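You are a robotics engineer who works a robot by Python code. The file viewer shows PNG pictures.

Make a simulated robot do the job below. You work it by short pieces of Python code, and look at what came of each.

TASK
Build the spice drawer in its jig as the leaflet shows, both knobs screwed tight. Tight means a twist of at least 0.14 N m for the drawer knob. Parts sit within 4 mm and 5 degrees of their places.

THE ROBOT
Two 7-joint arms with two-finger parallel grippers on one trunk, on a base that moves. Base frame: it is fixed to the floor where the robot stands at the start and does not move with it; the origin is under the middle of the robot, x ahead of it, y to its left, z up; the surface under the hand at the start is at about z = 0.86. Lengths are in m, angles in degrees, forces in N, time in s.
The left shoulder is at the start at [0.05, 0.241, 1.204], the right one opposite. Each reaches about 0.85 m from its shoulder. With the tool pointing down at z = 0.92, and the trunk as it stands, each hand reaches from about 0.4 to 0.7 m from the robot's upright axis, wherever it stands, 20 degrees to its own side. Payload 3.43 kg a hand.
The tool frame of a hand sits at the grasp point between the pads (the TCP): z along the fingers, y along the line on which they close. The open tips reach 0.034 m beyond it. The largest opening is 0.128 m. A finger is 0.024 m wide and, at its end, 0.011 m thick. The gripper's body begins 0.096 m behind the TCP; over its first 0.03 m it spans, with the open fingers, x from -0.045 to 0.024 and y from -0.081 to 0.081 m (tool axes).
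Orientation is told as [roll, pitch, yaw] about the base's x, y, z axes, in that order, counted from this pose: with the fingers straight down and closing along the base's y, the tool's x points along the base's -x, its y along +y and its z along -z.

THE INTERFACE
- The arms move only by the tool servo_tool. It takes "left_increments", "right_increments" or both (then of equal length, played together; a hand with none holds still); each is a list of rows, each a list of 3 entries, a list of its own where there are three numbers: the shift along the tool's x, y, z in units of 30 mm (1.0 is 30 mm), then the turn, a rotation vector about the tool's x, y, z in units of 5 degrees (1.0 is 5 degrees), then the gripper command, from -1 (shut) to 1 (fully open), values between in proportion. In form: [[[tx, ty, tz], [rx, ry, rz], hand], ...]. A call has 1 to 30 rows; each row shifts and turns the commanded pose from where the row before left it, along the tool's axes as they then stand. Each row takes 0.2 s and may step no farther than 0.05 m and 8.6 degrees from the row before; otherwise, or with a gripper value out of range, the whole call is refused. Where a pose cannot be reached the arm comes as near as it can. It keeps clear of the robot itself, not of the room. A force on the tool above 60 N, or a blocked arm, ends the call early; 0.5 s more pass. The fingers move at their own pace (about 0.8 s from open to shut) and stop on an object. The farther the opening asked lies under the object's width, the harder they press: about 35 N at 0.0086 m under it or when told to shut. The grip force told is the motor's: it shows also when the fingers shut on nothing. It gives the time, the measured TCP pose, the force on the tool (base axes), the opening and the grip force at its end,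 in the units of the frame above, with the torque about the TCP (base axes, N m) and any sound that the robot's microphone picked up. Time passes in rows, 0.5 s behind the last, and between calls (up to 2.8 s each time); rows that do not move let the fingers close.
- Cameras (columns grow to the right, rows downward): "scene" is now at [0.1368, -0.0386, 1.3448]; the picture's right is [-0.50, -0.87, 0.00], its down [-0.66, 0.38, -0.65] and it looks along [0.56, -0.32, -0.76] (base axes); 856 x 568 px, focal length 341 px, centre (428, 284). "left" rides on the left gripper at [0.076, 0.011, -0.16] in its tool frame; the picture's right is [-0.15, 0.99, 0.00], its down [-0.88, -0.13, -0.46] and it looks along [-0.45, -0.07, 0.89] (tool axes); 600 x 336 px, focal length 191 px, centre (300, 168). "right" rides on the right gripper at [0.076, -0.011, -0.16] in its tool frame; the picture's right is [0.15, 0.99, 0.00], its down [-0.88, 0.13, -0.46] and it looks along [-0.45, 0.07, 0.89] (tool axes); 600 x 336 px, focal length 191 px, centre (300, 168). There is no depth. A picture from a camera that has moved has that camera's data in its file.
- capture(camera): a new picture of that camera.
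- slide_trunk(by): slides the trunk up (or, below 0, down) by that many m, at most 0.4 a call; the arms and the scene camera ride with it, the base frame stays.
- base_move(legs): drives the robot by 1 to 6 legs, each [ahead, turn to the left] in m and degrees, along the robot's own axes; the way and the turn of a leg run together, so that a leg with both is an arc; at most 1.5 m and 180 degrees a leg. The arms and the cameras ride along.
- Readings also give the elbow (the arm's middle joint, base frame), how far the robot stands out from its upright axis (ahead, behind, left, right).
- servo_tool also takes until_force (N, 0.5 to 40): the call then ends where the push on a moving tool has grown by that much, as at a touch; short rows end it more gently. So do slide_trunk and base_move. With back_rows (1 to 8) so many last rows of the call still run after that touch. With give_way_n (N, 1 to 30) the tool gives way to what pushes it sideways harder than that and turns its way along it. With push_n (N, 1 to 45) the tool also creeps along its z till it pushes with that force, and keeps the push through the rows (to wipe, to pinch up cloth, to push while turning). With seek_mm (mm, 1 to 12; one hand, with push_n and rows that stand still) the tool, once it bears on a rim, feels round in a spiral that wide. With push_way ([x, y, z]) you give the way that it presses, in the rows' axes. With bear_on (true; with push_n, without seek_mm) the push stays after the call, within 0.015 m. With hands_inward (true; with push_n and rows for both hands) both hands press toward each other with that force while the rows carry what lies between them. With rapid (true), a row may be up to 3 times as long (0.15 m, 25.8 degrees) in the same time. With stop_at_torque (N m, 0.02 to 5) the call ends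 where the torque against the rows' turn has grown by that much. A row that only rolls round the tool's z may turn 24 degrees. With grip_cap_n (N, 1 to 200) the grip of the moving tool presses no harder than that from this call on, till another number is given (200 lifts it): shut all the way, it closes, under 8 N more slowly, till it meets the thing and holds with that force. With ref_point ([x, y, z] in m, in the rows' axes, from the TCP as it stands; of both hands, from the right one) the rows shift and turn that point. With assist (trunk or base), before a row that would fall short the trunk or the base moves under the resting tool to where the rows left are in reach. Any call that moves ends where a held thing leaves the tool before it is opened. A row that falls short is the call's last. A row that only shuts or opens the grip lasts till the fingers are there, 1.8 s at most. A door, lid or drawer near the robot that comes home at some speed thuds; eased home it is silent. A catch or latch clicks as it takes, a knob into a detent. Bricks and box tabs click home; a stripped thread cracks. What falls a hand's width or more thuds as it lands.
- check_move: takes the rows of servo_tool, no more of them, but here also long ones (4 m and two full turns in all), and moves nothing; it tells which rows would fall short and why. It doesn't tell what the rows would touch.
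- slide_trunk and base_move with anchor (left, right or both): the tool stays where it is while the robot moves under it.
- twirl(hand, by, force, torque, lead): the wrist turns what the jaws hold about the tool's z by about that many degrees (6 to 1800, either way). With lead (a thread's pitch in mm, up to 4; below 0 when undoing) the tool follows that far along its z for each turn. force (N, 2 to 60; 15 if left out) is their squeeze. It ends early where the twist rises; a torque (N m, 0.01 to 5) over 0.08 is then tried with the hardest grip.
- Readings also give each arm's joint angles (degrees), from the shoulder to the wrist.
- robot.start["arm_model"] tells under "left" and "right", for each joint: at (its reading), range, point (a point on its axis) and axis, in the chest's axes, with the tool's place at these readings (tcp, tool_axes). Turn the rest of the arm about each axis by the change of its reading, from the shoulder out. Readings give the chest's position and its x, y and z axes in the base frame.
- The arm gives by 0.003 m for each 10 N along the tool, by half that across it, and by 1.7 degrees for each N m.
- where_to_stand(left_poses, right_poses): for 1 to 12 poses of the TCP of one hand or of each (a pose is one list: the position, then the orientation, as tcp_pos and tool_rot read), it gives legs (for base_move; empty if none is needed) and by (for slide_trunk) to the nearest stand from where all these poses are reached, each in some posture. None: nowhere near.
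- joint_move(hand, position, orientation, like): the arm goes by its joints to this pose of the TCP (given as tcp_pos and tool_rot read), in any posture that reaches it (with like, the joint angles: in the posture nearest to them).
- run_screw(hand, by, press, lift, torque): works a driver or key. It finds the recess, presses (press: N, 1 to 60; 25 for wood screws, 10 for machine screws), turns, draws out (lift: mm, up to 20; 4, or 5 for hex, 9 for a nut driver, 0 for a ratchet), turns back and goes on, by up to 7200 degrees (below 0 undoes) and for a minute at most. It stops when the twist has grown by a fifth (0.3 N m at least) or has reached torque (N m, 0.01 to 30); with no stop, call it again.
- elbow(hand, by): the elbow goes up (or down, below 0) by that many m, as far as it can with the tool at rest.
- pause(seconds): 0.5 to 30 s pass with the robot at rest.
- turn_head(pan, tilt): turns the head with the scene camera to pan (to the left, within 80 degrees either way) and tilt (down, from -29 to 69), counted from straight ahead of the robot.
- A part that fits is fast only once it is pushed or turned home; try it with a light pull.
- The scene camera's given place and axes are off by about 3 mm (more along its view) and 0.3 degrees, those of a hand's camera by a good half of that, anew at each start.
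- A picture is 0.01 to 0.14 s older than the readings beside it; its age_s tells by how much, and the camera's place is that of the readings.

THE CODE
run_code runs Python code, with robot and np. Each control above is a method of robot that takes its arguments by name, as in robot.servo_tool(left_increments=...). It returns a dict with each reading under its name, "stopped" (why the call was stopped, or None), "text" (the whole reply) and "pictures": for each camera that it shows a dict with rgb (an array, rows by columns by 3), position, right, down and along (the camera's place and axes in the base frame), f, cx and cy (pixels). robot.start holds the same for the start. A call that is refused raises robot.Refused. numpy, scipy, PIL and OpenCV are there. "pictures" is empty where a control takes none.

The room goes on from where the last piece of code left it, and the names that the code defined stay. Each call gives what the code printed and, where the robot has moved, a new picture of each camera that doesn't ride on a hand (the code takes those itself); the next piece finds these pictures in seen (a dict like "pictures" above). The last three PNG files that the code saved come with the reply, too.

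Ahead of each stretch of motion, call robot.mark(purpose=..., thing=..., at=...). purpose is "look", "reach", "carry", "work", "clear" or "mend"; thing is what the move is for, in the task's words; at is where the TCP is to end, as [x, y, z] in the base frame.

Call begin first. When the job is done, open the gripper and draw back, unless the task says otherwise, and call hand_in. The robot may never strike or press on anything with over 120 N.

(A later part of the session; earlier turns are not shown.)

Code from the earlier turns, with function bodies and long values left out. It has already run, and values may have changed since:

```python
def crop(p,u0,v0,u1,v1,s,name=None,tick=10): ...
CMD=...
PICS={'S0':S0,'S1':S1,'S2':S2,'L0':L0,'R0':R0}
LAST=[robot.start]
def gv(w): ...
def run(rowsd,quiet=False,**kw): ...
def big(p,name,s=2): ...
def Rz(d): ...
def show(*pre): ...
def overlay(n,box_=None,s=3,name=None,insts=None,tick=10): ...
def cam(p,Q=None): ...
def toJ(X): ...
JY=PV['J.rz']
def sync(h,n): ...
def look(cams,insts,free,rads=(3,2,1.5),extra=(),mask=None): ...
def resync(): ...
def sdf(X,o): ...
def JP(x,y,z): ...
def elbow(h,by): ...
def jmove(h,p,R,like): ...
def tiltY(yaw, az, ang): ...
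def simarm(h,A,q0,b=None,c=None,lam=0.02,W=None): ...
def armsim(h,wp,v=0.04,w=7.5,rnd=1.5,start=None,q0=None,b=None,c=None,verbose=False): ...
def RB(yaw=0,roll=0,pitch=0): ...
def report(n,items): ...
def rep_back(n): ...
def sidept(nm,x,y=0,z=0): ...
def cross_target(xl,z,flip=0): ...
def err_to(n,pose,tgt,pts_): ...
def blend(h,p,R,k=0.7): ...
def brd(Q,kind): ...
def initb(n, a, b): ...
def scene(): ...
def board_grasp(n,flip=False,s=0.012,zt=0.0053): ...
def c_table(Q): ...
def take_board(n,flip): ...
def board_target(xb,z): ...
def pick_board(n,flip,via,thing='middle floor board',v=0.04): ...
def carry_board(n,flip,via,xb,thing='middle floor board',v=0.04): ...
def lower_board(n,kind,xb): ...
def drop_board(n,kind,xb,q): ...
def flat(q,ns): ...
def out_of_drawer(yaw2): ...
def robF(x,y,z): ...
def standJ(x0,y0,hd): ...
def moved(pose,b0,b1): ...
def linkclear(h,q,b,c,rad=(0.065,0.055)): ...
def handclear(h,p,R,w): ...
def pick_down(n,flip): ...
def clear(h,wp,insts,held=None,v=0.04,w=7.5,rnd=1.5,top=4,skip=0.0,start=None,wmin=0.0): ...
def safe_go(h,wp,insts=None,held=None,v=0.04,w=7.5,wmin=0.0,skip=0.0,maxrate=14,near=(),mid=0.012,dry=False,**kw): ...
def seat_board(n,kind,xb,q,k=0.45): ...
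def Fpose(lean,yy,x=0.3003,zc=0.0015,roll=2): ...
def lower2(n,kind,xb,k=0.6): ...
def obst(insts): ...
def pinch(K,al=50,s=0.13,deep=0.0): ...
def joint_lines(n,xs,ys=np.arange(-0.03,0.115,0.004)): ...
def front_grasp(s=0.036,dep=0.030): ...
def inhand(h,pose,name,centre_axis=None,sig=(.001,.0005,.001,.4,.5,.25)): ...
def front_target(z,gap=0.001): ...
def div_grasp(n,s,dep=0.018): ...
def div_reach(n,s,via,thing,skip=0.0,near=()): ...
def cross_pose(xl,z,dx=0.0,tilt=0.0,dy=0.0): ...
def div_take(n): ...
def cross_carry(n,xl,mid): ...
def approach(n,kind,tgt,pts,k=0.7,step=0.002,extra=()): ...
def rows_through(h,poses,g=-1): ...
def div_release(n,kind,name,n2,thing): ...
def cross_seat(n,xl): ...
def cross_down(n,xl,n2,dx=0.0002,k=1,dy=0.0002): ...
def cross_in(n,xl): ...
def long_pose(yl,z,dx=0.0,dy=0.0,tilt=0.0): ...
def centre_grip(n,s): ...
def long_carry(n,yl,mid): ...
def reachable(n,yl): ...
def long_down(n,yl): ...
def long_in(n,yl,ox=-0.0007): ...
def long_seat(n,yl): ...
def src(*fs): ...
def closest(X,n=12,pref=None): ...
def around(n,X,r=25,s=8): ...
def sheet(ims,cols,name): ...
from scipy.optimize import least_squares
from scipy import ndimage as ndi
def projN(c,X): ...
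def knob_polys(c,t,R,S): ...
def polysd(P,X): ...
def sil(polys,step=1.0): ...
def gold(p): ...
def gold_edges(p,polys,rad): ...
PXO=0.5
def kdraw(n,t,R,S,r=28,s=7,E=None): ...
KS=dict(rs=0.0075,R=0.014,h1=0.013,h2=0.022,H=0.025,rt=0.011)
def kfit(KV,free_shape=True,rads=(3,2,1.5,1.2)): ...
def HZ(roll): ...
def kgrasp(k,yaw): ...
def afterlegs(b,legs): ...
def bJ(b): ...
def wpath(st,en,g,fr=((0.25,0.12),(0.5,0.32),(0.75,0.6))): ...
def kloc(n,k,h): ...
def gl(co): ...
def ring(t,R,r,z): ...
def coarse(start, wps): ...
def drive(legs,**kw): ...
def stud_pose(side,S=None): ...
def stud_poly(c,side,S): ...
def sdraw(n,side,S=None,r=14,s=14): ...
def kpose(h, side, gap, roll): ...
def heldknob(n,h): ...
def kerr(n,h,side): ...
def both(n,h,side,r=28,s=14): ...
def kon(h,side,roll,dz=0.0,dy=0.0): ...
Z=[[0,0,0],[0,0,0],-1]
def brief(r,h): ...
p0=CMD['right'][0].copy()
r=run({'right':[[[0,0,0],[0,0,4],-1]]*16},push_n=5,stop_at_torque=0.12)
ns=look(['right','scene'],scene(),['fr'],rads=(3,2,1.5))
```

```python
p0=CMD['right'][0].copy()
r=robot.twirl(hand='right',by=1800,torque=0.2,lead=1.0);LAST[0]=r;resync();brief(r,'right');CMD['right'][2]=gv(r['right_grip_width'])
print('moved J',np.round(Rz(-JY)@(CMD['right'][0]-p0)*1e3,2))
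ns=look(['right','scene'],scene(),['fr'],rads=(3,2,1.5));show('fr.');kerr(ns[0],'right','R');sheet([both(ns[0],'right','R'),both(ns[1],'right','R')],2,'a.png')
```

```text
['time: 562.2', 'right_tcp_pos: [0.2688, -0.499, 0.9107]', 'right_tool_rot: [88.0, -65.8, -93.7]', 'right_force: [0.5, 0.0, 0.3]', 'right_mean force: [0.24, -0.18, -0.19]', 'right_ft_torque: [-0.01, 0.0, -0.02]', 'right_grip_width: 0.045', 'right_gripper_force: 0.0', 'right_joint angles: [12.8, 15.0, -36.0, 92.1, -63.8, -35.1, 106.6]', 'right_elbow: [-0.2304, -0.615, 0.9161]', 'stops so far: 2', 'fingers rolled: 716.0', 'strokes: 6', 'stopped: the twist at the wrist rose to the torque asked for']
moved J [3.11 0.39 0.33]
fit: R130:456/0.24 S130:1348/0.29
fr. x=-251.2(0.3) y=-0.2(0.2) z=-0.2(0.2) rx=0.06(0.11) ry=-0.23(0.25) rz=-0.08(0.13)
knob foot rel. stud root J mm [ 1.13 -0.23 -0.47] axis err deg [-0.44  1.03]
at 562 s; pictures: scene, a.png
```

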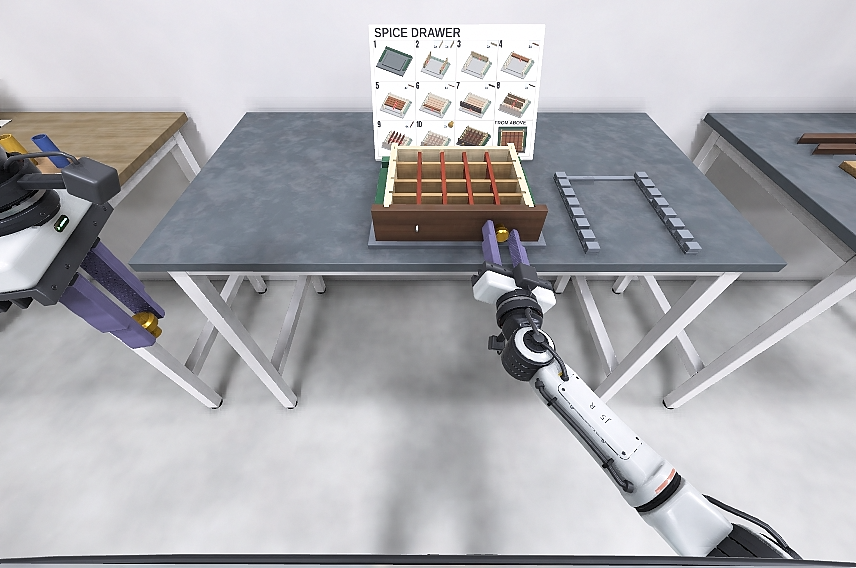

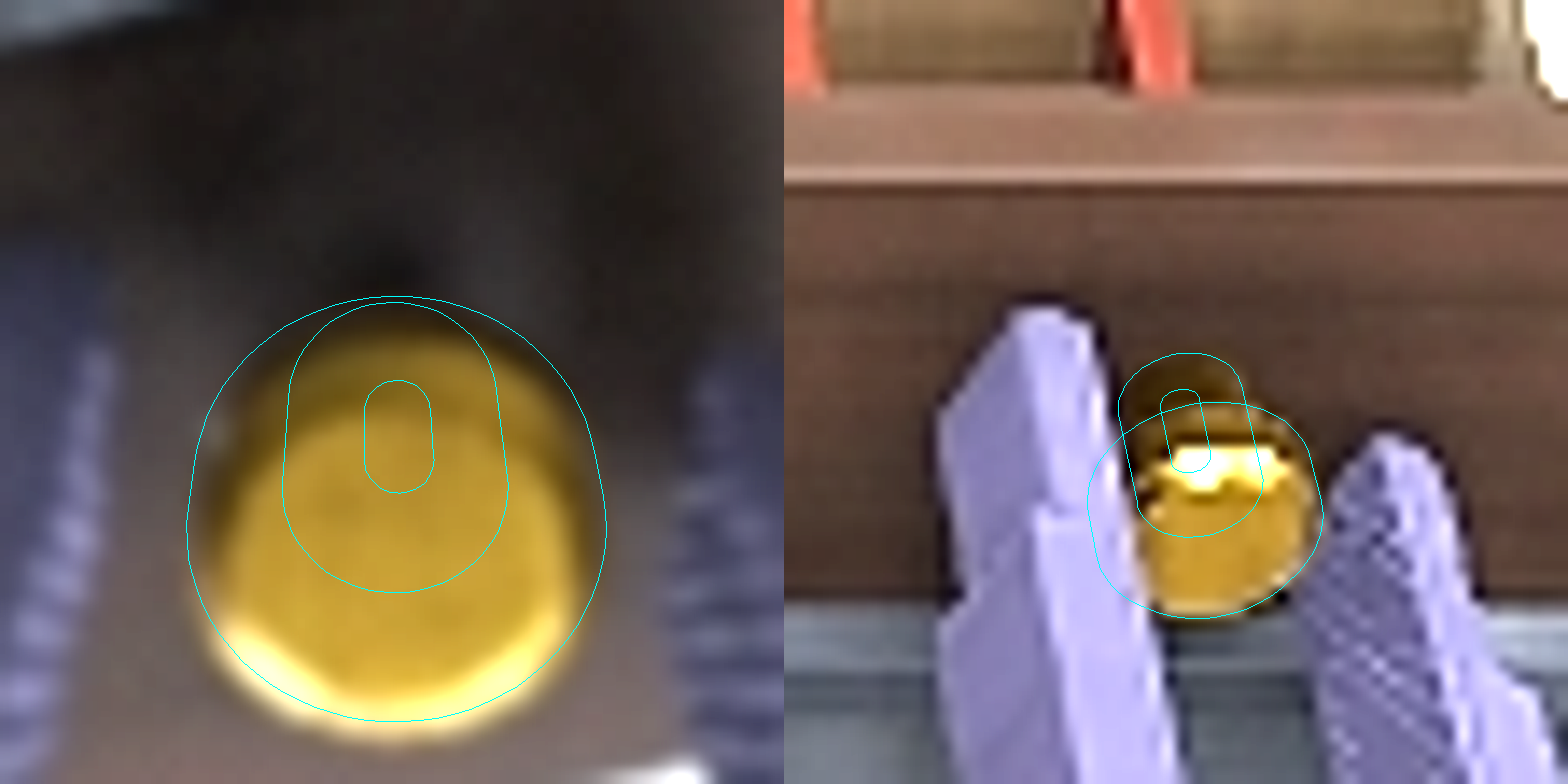

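```python
def gold_edges2(p,polys,rad):
    a=p['rgb'].astype(float);G=a[...,1]-a[...,2]-0.35*(a[...,0]-a[...,1]);X,N=sil(polys);s=np.arange(-rad-2,rad+2.01,0.25);o=[]
    for x,n in zip(X,N):
        q=x+s[:,None]*n;g=ndi.map_coordinates(G,[q[:,1]-PXO,q[:,0]-PXO],order=1);bg=g[-3:].mean()
        if bg>16 or g[:6].max()<bg+14: continue
        k=np.where(g>bg+9)[0][-1];lv=g[max(k-5,0)];half=(bg+lv)/2;j=np.where(g>half)[0][-1]
        if j>=len(s)-1: continue
        d=s[j]+0.25*(g[j]-half)/(g[j]-g[j+1])
        if abs(d)<=rad: o.append(x+d*n)
    return np.array(o).reshape(-1,2)
def kgap(names,side,file=None):
    t,R=stud_pose(side);g=0.0;ims=[]
    for rad in(2.5,1.8,1.2):
        Es=[gold_edges2(PICS[n],knob_polys(cam(PICS[n]),t+g*R[:,2],R,KS),rad) for n in names]
        f=lambda x:np.concatenate([np.min([polysd(Q,E) for Q in knob_polys(cam(PICS[n]),t+x[0]*R[:,2],R,KS)],0)-x[1+i] for i,(n,E) in enumerate(zip(names,Es)) if len(E)]+[x[1:]])
        r=least_squares(f,np.r_[g,np.zeros(len(names))],loss='soft_l1',f_scale=0.4,x_scale=[.001]+[1]*len(names));g=r.x[0]
    print(names,side,'gap mm %.2f'%(g*1e3),[len(E) for E in Es],np.round(r.x[1:],2))
    return [kdraw(n,t,R,KS,r=22,s=14,E=E) for n,E in zip(names,Es)]
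sheet(kgap(['R130'],'R')+kgap(['S130'],'R'),2,'a.png')
# change of hands
pre=kpose('left','L',0.052,140);far=kpose('left','L',0.085,140)
wpL=wpath(CMD['left'],far,-1)+[(pre[0],pre[1],-1,0.014)]
tt,Rc,g=CMD['right'];wpR=[(tt-0.05*Rc[:,2],Rc,g,0.02),(JP(-0.41,-0.27,0.93),Rc,g)]
print(toJ(tt))
QL=safe_go('left',wpL,v=0.036,wmin=0.028,dry=True);QR=safe_go('right',wpR,v=0.036,dry=True)
```

```text
['R130'] R gap mm 4.29 [86] [-0.23]
['S130'] R gap mm 0.53 [37] [0.32]
[-0.3114 -0.0814  0.0384]
clear hand [(27, 'table:TB0', 0.99), (52, 'jig:J0', 0.99), (61, 'front:fr0', 0.99), (78, 'sideL:sL0', 0.99)]
sim left rows 19 err 0.0 rate [ 2  6  4  7 11  3  2] margin [88 36 36 15 70 14 18] end [  59   13 -110   90  -33  -90  154]
clear hand [(7, 'front:fr0', 0.0), (13, 'jig:J0', 0.0), (22, 'table:TB0', 0.0), (24, 'sideR:sR0', 0.0)]
sim right rows 9 err 0.0 rate [5 5 5 4 2 3 6] margin [ 52  38 110  31  99  77  46] end [-14  44 -15 113 -64 -26 126]
at 562 s; pictures: scene, a.png
```

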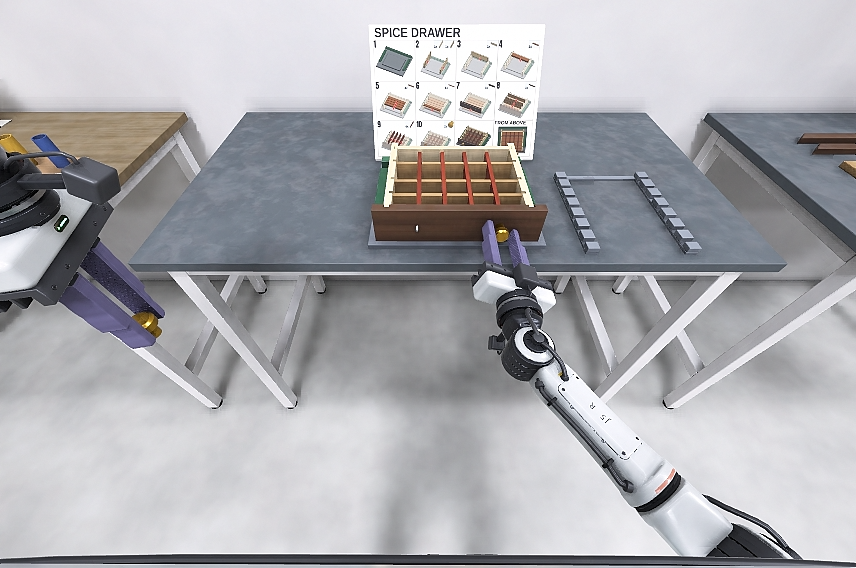

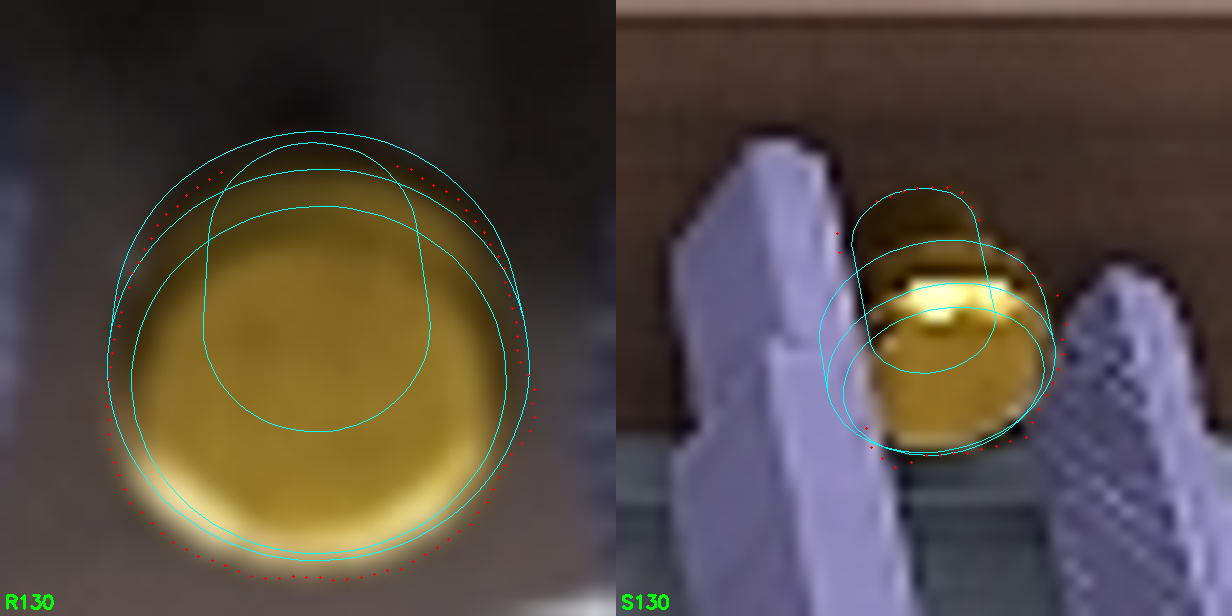

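```python
robot.mark(purpose='clear',thing='knob',at=wpR[-1][0].tolist())
r=safe_go('right',wpR,v=0.036)
robot.mark(purpose='carry',thing='knob',at=kpose('left','L',0.012,140)[0].tolist())
r=safe_go('left',wpL,v=0.036,wmin=0.028)
ns=look(['left','scene','right'],scene(),['fr'],rads=(5,3,2,1.5));sync('left',ns[0]);print(ns);show('fr.')
overlay(ns[0],None,2,'a.png');kerr(ns[0],'left','L');sheet([both(ns[0],'left','L'),both(ns[1],'left','L')],2,'b.png')
sheet(sum([kgap([n],'R') for n in ns],[]),3,'c.png')
```

```text
clear hand [(7, 'front:fr0', 0.0), (13, 'jig:J0', 0.0), (22, 'table:TB0', 0.0), (24, 'sideR:sR0', 0.0)]
sim right rows 9 err 0.0 rate [5 5 5 4 2 3 6] margin [ 52  38 110  31  99  77  46] end [-14  44 -15 113 -64 -26 126]
right t 564.7 p [ 0.1513 -0.6765  0.9287] rot [88.1, -65.8, -93.6] p-cmd [-0.2  0.2 -1.3] drot [-0.   -0.04  0.19] fk-cmd [-0.9  0.6 -0.6] 
   F [0.2, 0.2, 0.0] T [0.0, 0.01, 0.0] w 0.045 0.1 q [-14.3, 44.2, -15.2, 113.1, -64.7, -26.5, 126.7]
   NOTE None ["right joints allow a turn about the tool's z of: [200.0, -320.0]", 'stops so far: 2']
clear hand [(27, 'table:TB0', 0.99), (52, 'jig:J0', 0.99), (61, 'front:fr0', 0.99), (78, 'sideL:sL0', 0.99)]
sim left rows 19 err 0.0 rate [ 2  6  4  7 11  3  2] margin [88 36 36 15 70 14 18] end [  59   13 -110   90  -33  -90  154]
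left t 568.9 p [ 0.2329 -0.3359  0.9109] rot [-89.8, -50.0, 84.3] p-cmd [ 1.3 -2.7 -0.1] drot [0.01 0.13 0.3 ] fk-cmd [ 0.9 -0.8  0.4] 
   F [-1.0, 0.2, -1.4] T [0.0, 0.0, 0.0] w 0.0284 35.2 q [56.4, 13.3, -106.1, 89.5, -35.5, -88.3, 150.9]
   NOTE None ["left joints allow a turn about the tool's z of: [350.0, -40.0]", 'stops so far: 2']
fit: L131:301/0.19 S131:1389/0.29 R131:526/0.28
sync left true-cmd [ 1.66 -0.24  1.24] [-0.02  0.13  0.45]
['L131', 'S131', 'R131']
fr. x=-251.7(0.3) y=-0.5(0.2) z=0.0(0.2) rx=-0.08(0.08) ry=0.02(0.24) rz=-0.17(0.12)
knob foot rel. stud root J mm [-50.09   0.59   0.88] axis err deg [-0.6  0.1]
['L131'] R gap mm 1.54 [86] [-0.39]
['S131'] R gap mm 0.29 [51] [0.04]
['R131'] R gap mm 1.10 [72] [0.06]
at 569 s; pictures: scene, a.png, b.png, c.png
```

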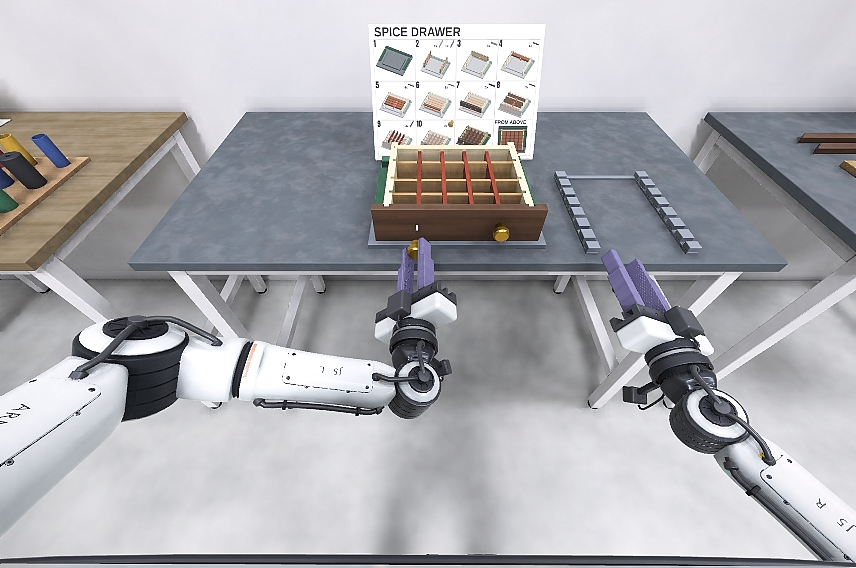

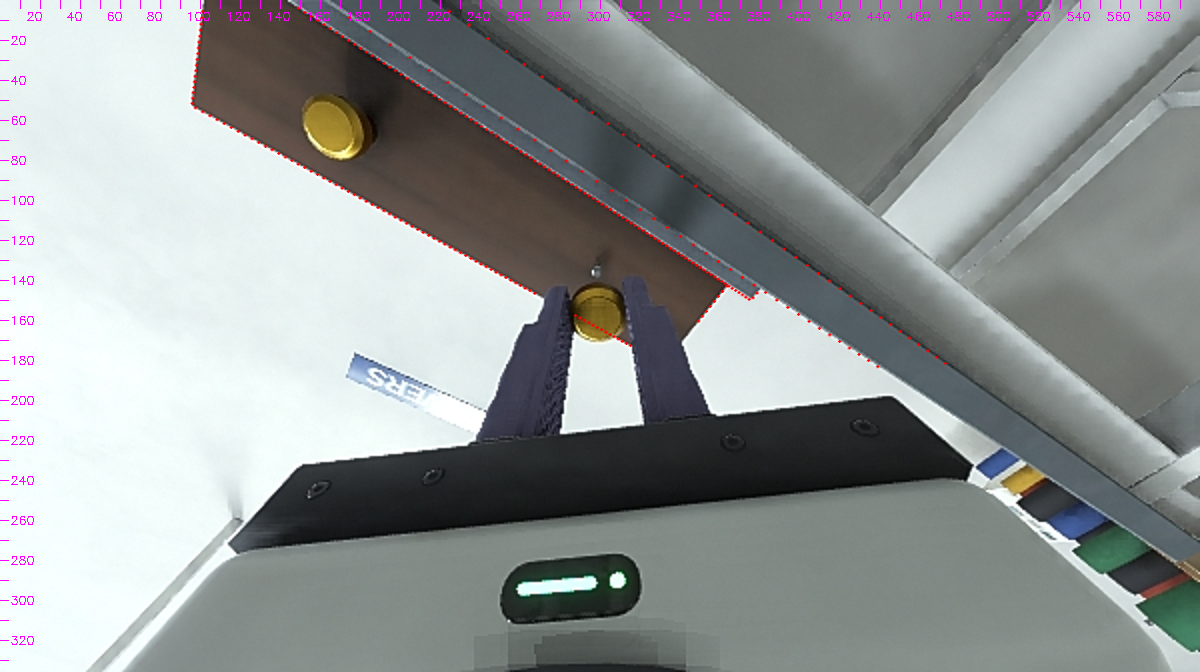

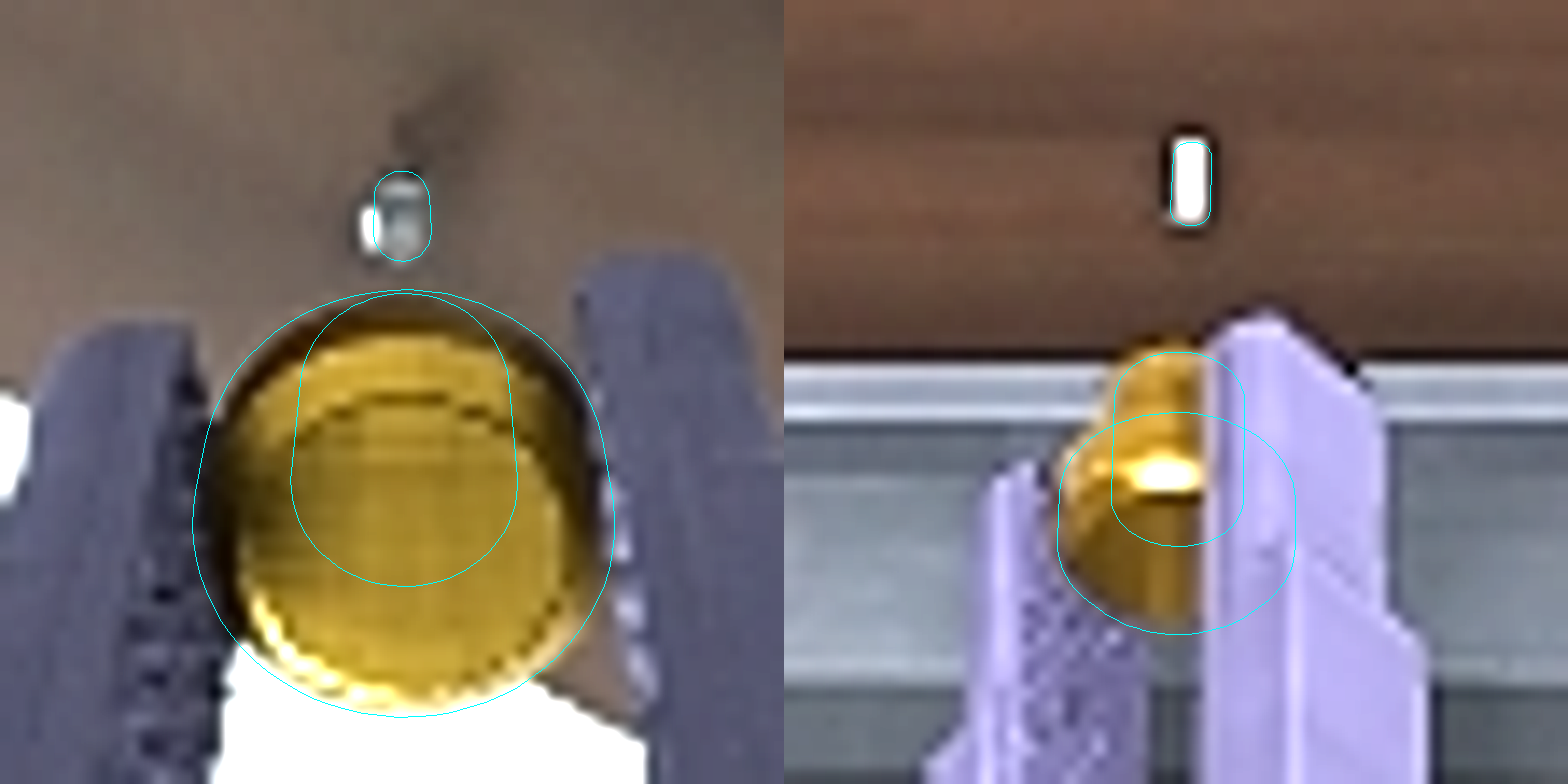

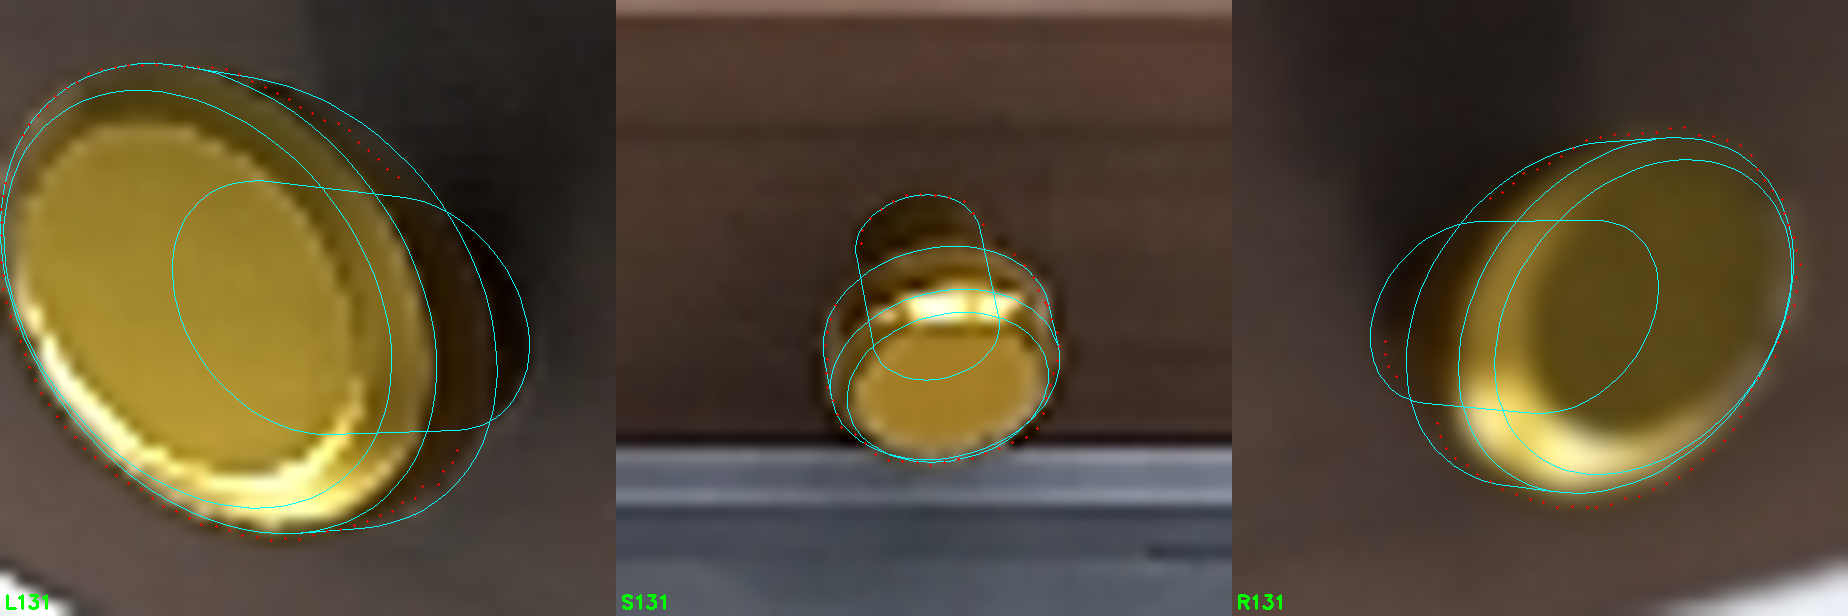

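```python
r,ns=kon('left','L',140,dy=-0.0005,dz=0.0001)
```

```text
left t 573.0 p [ 0.2783 -0.339   0.9105] rot [-90.4, -50.2, 84.3] p-cmd [-0.7 -0.1 -0.8] drot [ 0.17 -0.28 -0.16] fk-cmd [-1.7 -0.4 -1.8] 
   F [0.1, -0.3, -1.0] T [0.01, 0.01, -0.01] w 0.0284 35.0 q [57.8, 11.6, -104.5, 80.5, -34.7, -80.4, 153.7]
   NOTE None ["left joints allow a turn about the tool's z of: [350.0, -40.0]", 'stops so far: 2']
fit: L132:327/0.24 S132:1336/0.24
knob foot rel. stud root J mm [-5.04 -0.06  0.6 ] axis err deg [-0.05 -0.27]
at 573 s; pictures: scene, a.png
```

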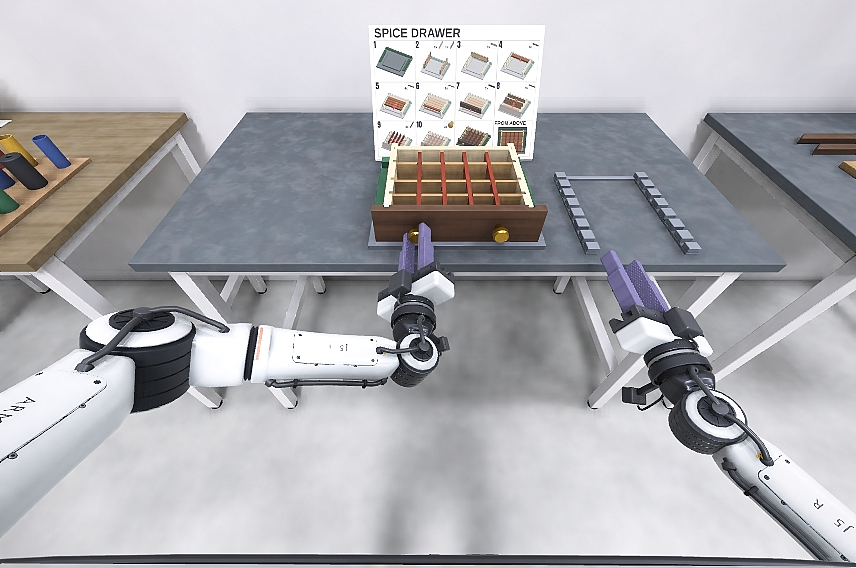

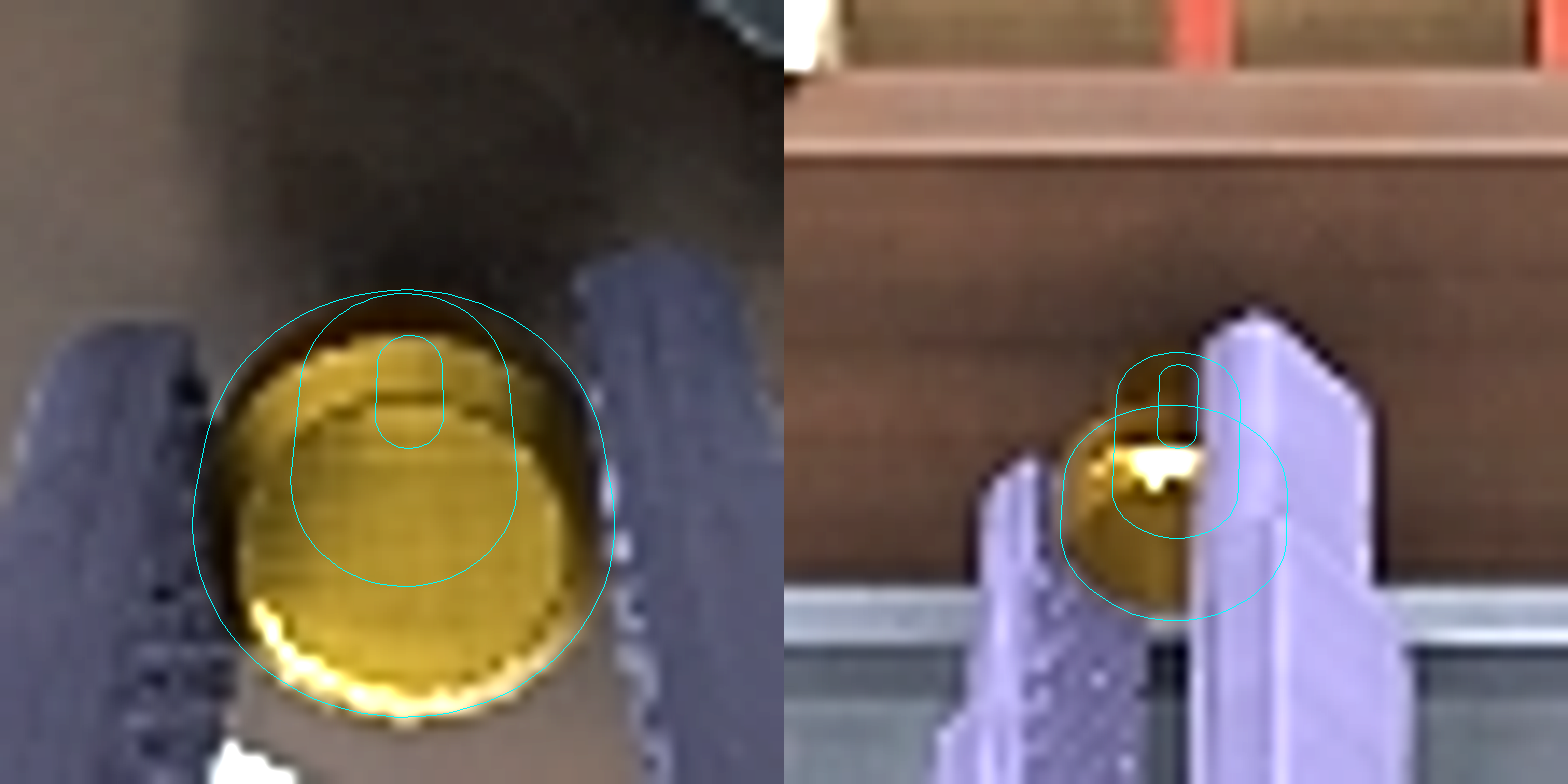

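```python
p0=CMD['left'][0].copy()
r=run({'left':[Z,Z]+[[[0,0,0],[0,0,4],-1]]*16},push_n=5,stop_at_torque=0.12);brief(r,'left')
print('moved J',np.round(Rz(-JY)@(CMD['left'][0]-p0)*1e3,2))
ns=look(['left','scene','right'],scene(),['fr'],rads=(3,2,1.5));show('fr.');kerr(ns[0],'left','L');sheet([both(ns[0],'left','L'),both(ns[1],'left','L')],2,'a.png')
```

```text
left t 577.1 p [ 0.2804 -0.3401  0.9109] rot [-90.2, -9.9, 83.8] p-cmd [ 1.4 -1.2 -0.4] drot [-0.12 -0.19 -0.39] fk-cmd [ 2.4 -1.9  0.1] 
   F [-6.0, -1.2, -0.5] T [-0.02, 0.13, 0.06] w 0.0284 35.6 q [84.5, -8.3, -147.6, 79.7, 3.6, -88.8, -133.0]
   NOTE None ["left joints allow a turn about the tool's z of: [30.0, -360.0]", 'stops so far: 2']
['time: 577.1', 'left_tcp_pos: [0.2804, -0.3401, 0.9109]', 'left_tool_rot: [-90.2, -9.9, 83.8]', 'left_force: [-6.0, -1.2, -0.5]', 'left_ft_torque: [-0.02, 0.13, 0.06]', 'left_grip_width: 0.0284', 'left_gripper_force: 35.6', 'left_joint angles: [84.5, -8.3, -147.6, 79.7, 3.6, -88.8, -133.0]', 'left_elbow: [0.039, -0.1462, 1.1626]', "left joints allow a turn about the tool's z of: [30.0, -360.0]", 'stops so far: 2']
moved J [ 1.52 -1.04 -0.42]
fit: L133:340/0.29 S133:1109/0.30 R133:537/0.28
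fr. x=-250.1(0.3) y=-0.4(0.2) z=-0.1(0.2) rx=0.06(0.09) ry=-0.26(0.27) rz=-0.05(0.14)
knob foot rel. stud root J mm [-1.81 -1.41  0.27] axis err deg [0.3  0.13]
at 577 s; pictures: scene, a.png
```

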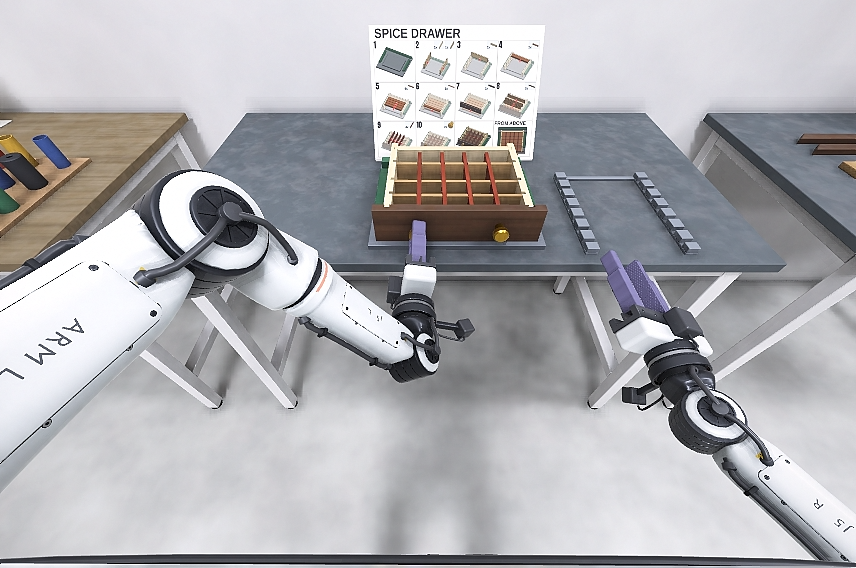

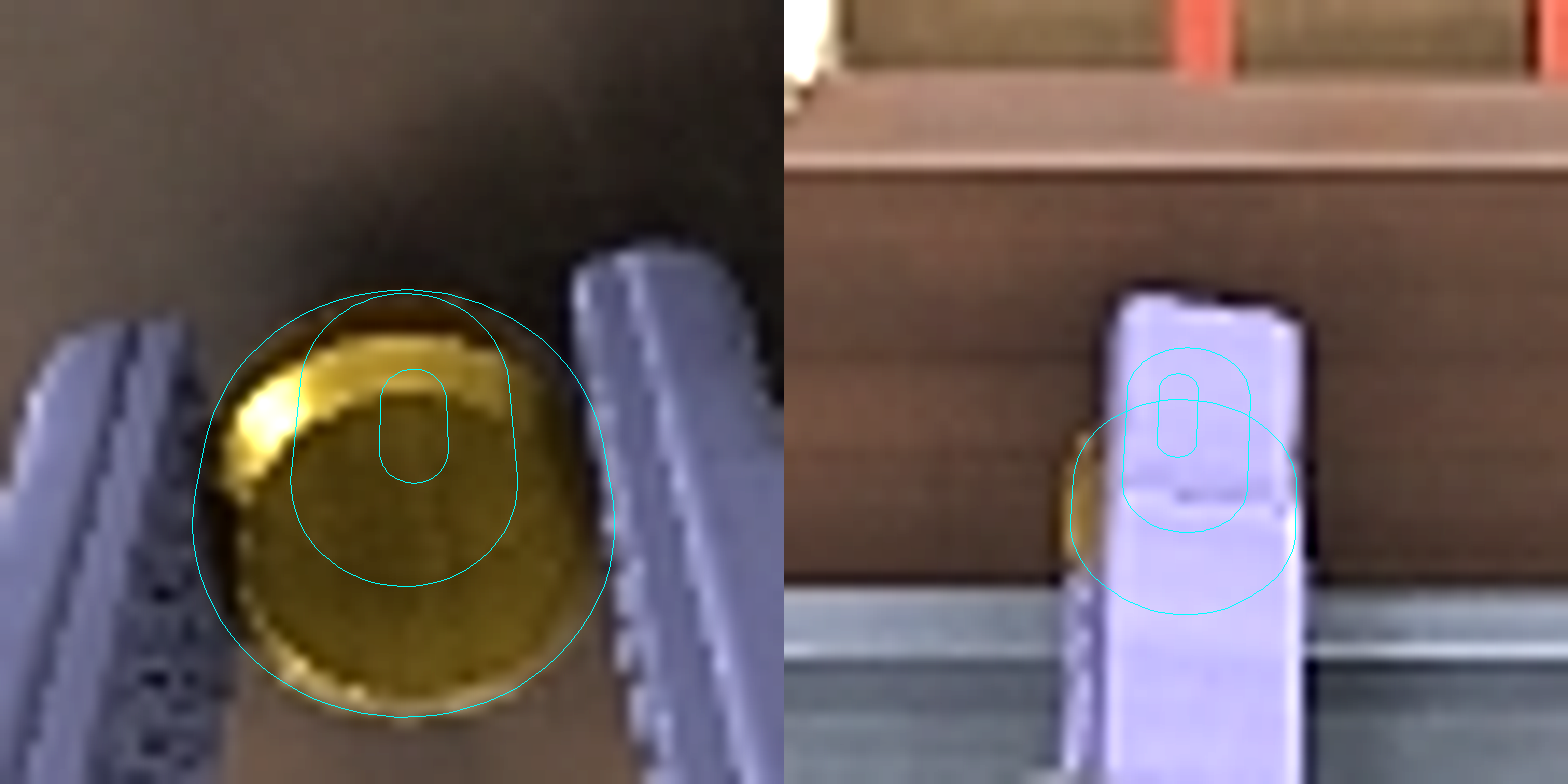

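```python
p0=CMD['left'][0].copy()
r=robot.twirl(hand='left',by=1800,torque=0.2,lead=1.0);LAST[0]=r;resync();brief(r,'left');CMD['left'][2]=gv(r['left_grip_width'])
print('moved J',np.round(Rz(-JY)@(CMD['left'][0]-p0)*1e3,2))
ns=look(['left','scene','right'],scene(),['fr'],rads=(3,2,1.5));show('fr.');kerr(ns[0],'left','L');sheet([both(ns[0],'left','L'),both(ns[1],'left','L')],2,'a.png')
big(PICS[ns[2]],'b.png')
```

```text
['time: 640.6', 'left_tcp_pos: [0.2832, -0.3408, 0.9111]', 'left_tool_rot: [90.3, 50.6, -95.7]', 'left_force: [0.8, 0.4, 0.5]', 'left_mean force: [0.13, -0.05, -0.05]', 'left_ft_torque: [0.02, 0.04, 0.0]', 'left_grip_width: 0.045', 'left_gripper_force: 0.1', 'left_joint angles: [34.7, 10.3, -70.9, 79.5, -57.3, -62.4, -43.8]', 'left_elbow: [-0.073, -0.045, 0.9536]', 'stops so far: 2', 'fingers rolled: 734.0', 'strokes: 7', 'stopped: the twist at the wrist rose to the torque asked for']
moved J [ 2.56 -0.18  0.3 ]
fit: L134:441/0.19 S134:1336/0.25 R134:535/0.24
fr. x=-251.4(0.3) y=-0.4(0.2) z=0.4(0.2) rx=0.22(0.08) ry=-0.29(0.23) rz=0.22(0.13)
knob foot rel. stud root J mm [ 0.4  -0.63 -0.45] axis err deg [0.41 0.06]
at 641 s; pictures: scene, a.png, b.png
```

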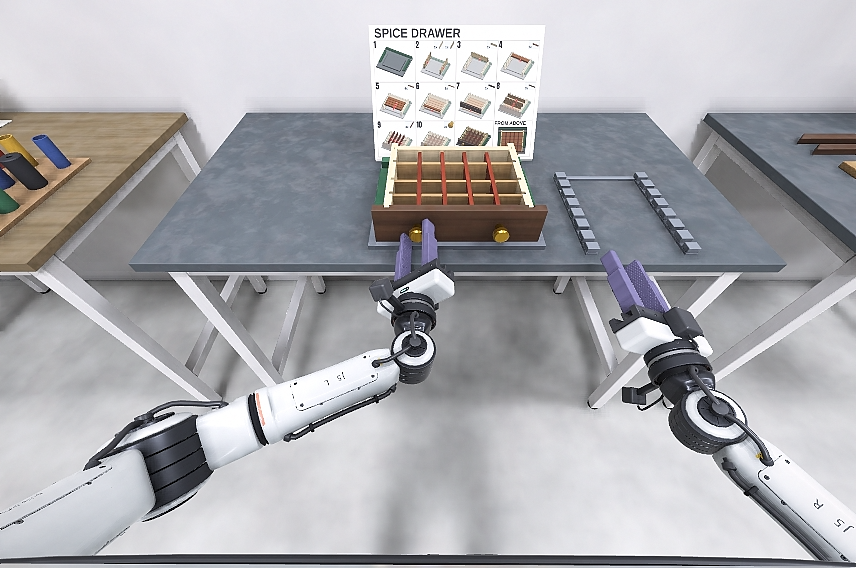

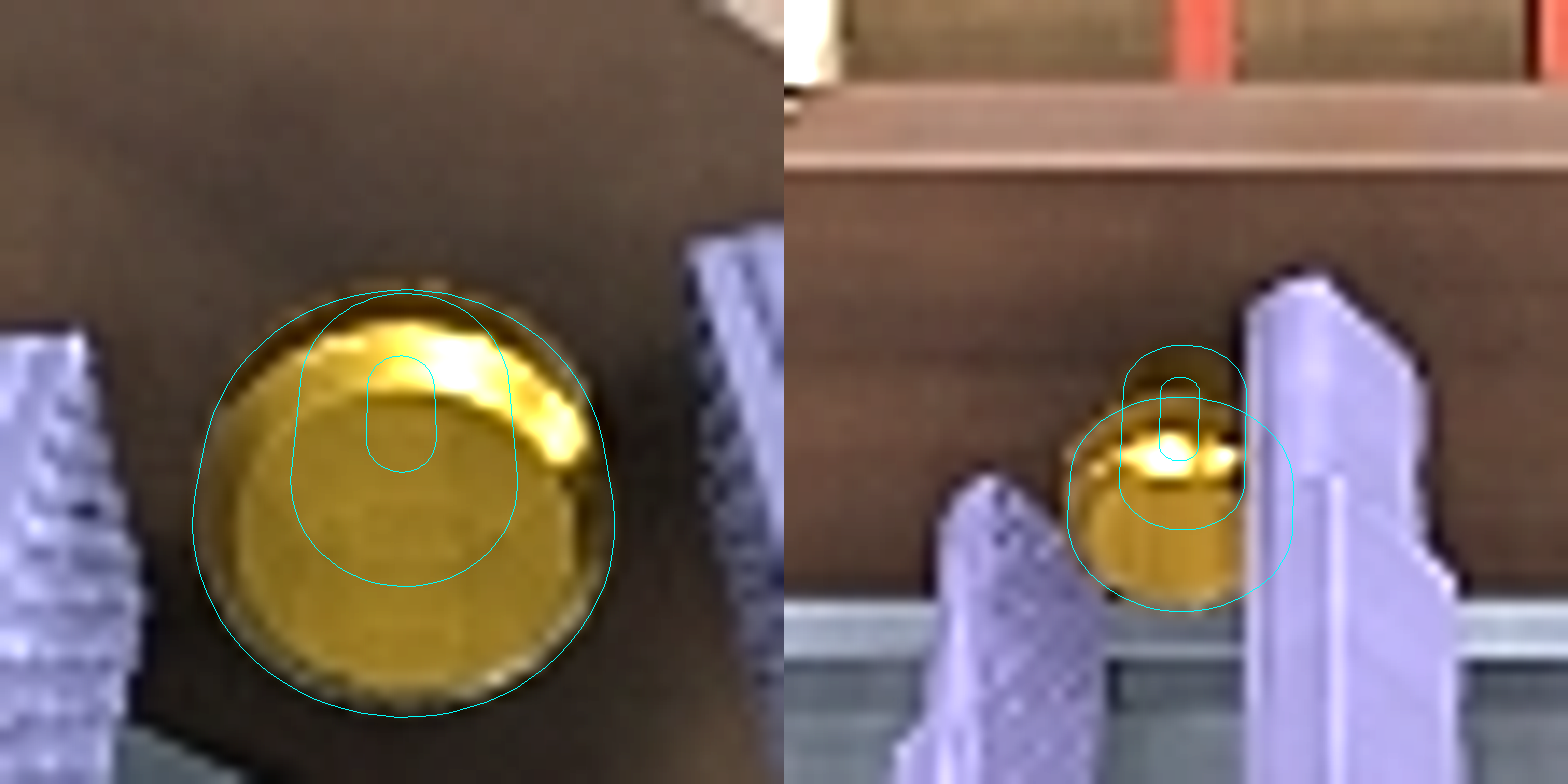

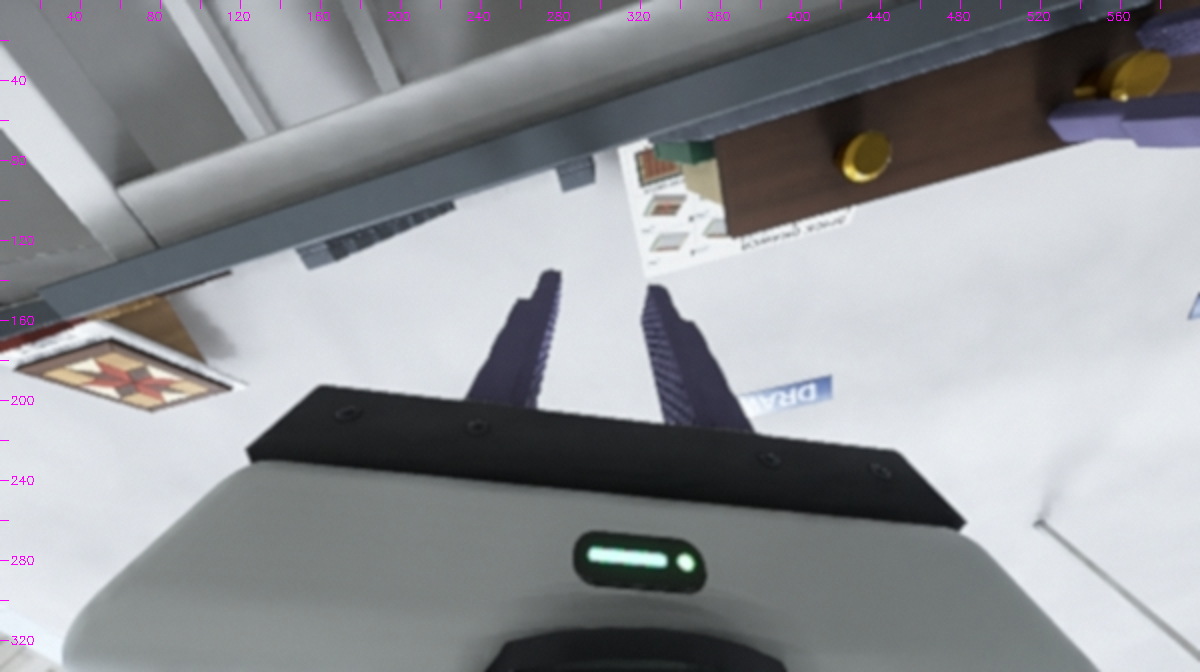

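```python
tt,Rc,g=CMD['left'];wpL=[(tt-0.05*Rc[:,2],Rc,g,0.02),(JP(-0.41,0.25,0.97),Rc,g)]
robot.mark(purpose='clear',thing='knob',at=wpL[-1][0].tolist())
r=safe_go('left',wpL,v=0.036)
ns=look(['left','scene','right'],scene(),['fr'],rads=(4,3,2,1.5));show('fr.');print(ns)
big(PICS[ns[0]],'a.png');crop(PICS[ns[1]],355,130,565,260,7,'b.png',tick=0)
sheet(sum([kgap([n],s) for s in 'LR' for n in ns],[]),3,'c.png')
```

```text
clear hand [(8, 'jig:J0', 0.05), (9, 'front:fr0', 0.0), (12, 'table:TB0', 0.11), (29, 'brd6:q60', 0.0)]
sim left rows 9 err 0.0 rate [2 7 1 7 1 2 2] margin [ 90  33  75  23 105  47 123] end [ 24  48 -66 121 -52 -66 -46]
left t 643.0 p [ 0.2032 -0.1569  0.9711] rot [90.4, 50.7, -95.9] p-cmd [-1.1  2.5  1.1] drot [ 0.09 -0.07 -0.28] fk-cmd [-1.6  1.6 -0.9] 
   F [0.0, -0.2, 0.9] T [0.02, -0.01, -0.01] w 0.045 0.1 q [23.3, 48.1, -65.5, 121.3, -52.0, -65.1, -45.8]
   NOTE None ["left joints allow a turn about the tool's z of: [140.0, -290.0]", 'stops so far: 2']
fit: L135:457/0.24 S135:1400/0.27 R135:538/0.24
fr. x=-250.8(0.4) y=-0.4(0.2) z=-0.1(0.3) rx=0.10(0.11) ry=-0.37(0.27) rz=-0.02(0.14)
['L135', 'S135', 'R135']
['L135'] L gap mm 0.00 [0] [0.]
['S135'] L gap mm 0.59 [50] [0.06]
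['R135'] L gap mm 1.39 [104] [0.04]
['L135'] R gap mm 0.00 [0] [0.]
['S135'] R gap mm 0.54 [52] [0.03]
['R135'] R gap mm 1.80 [67] [-0.1]
at 643 s; pictures: scene, a.png, b.png, c.png
```

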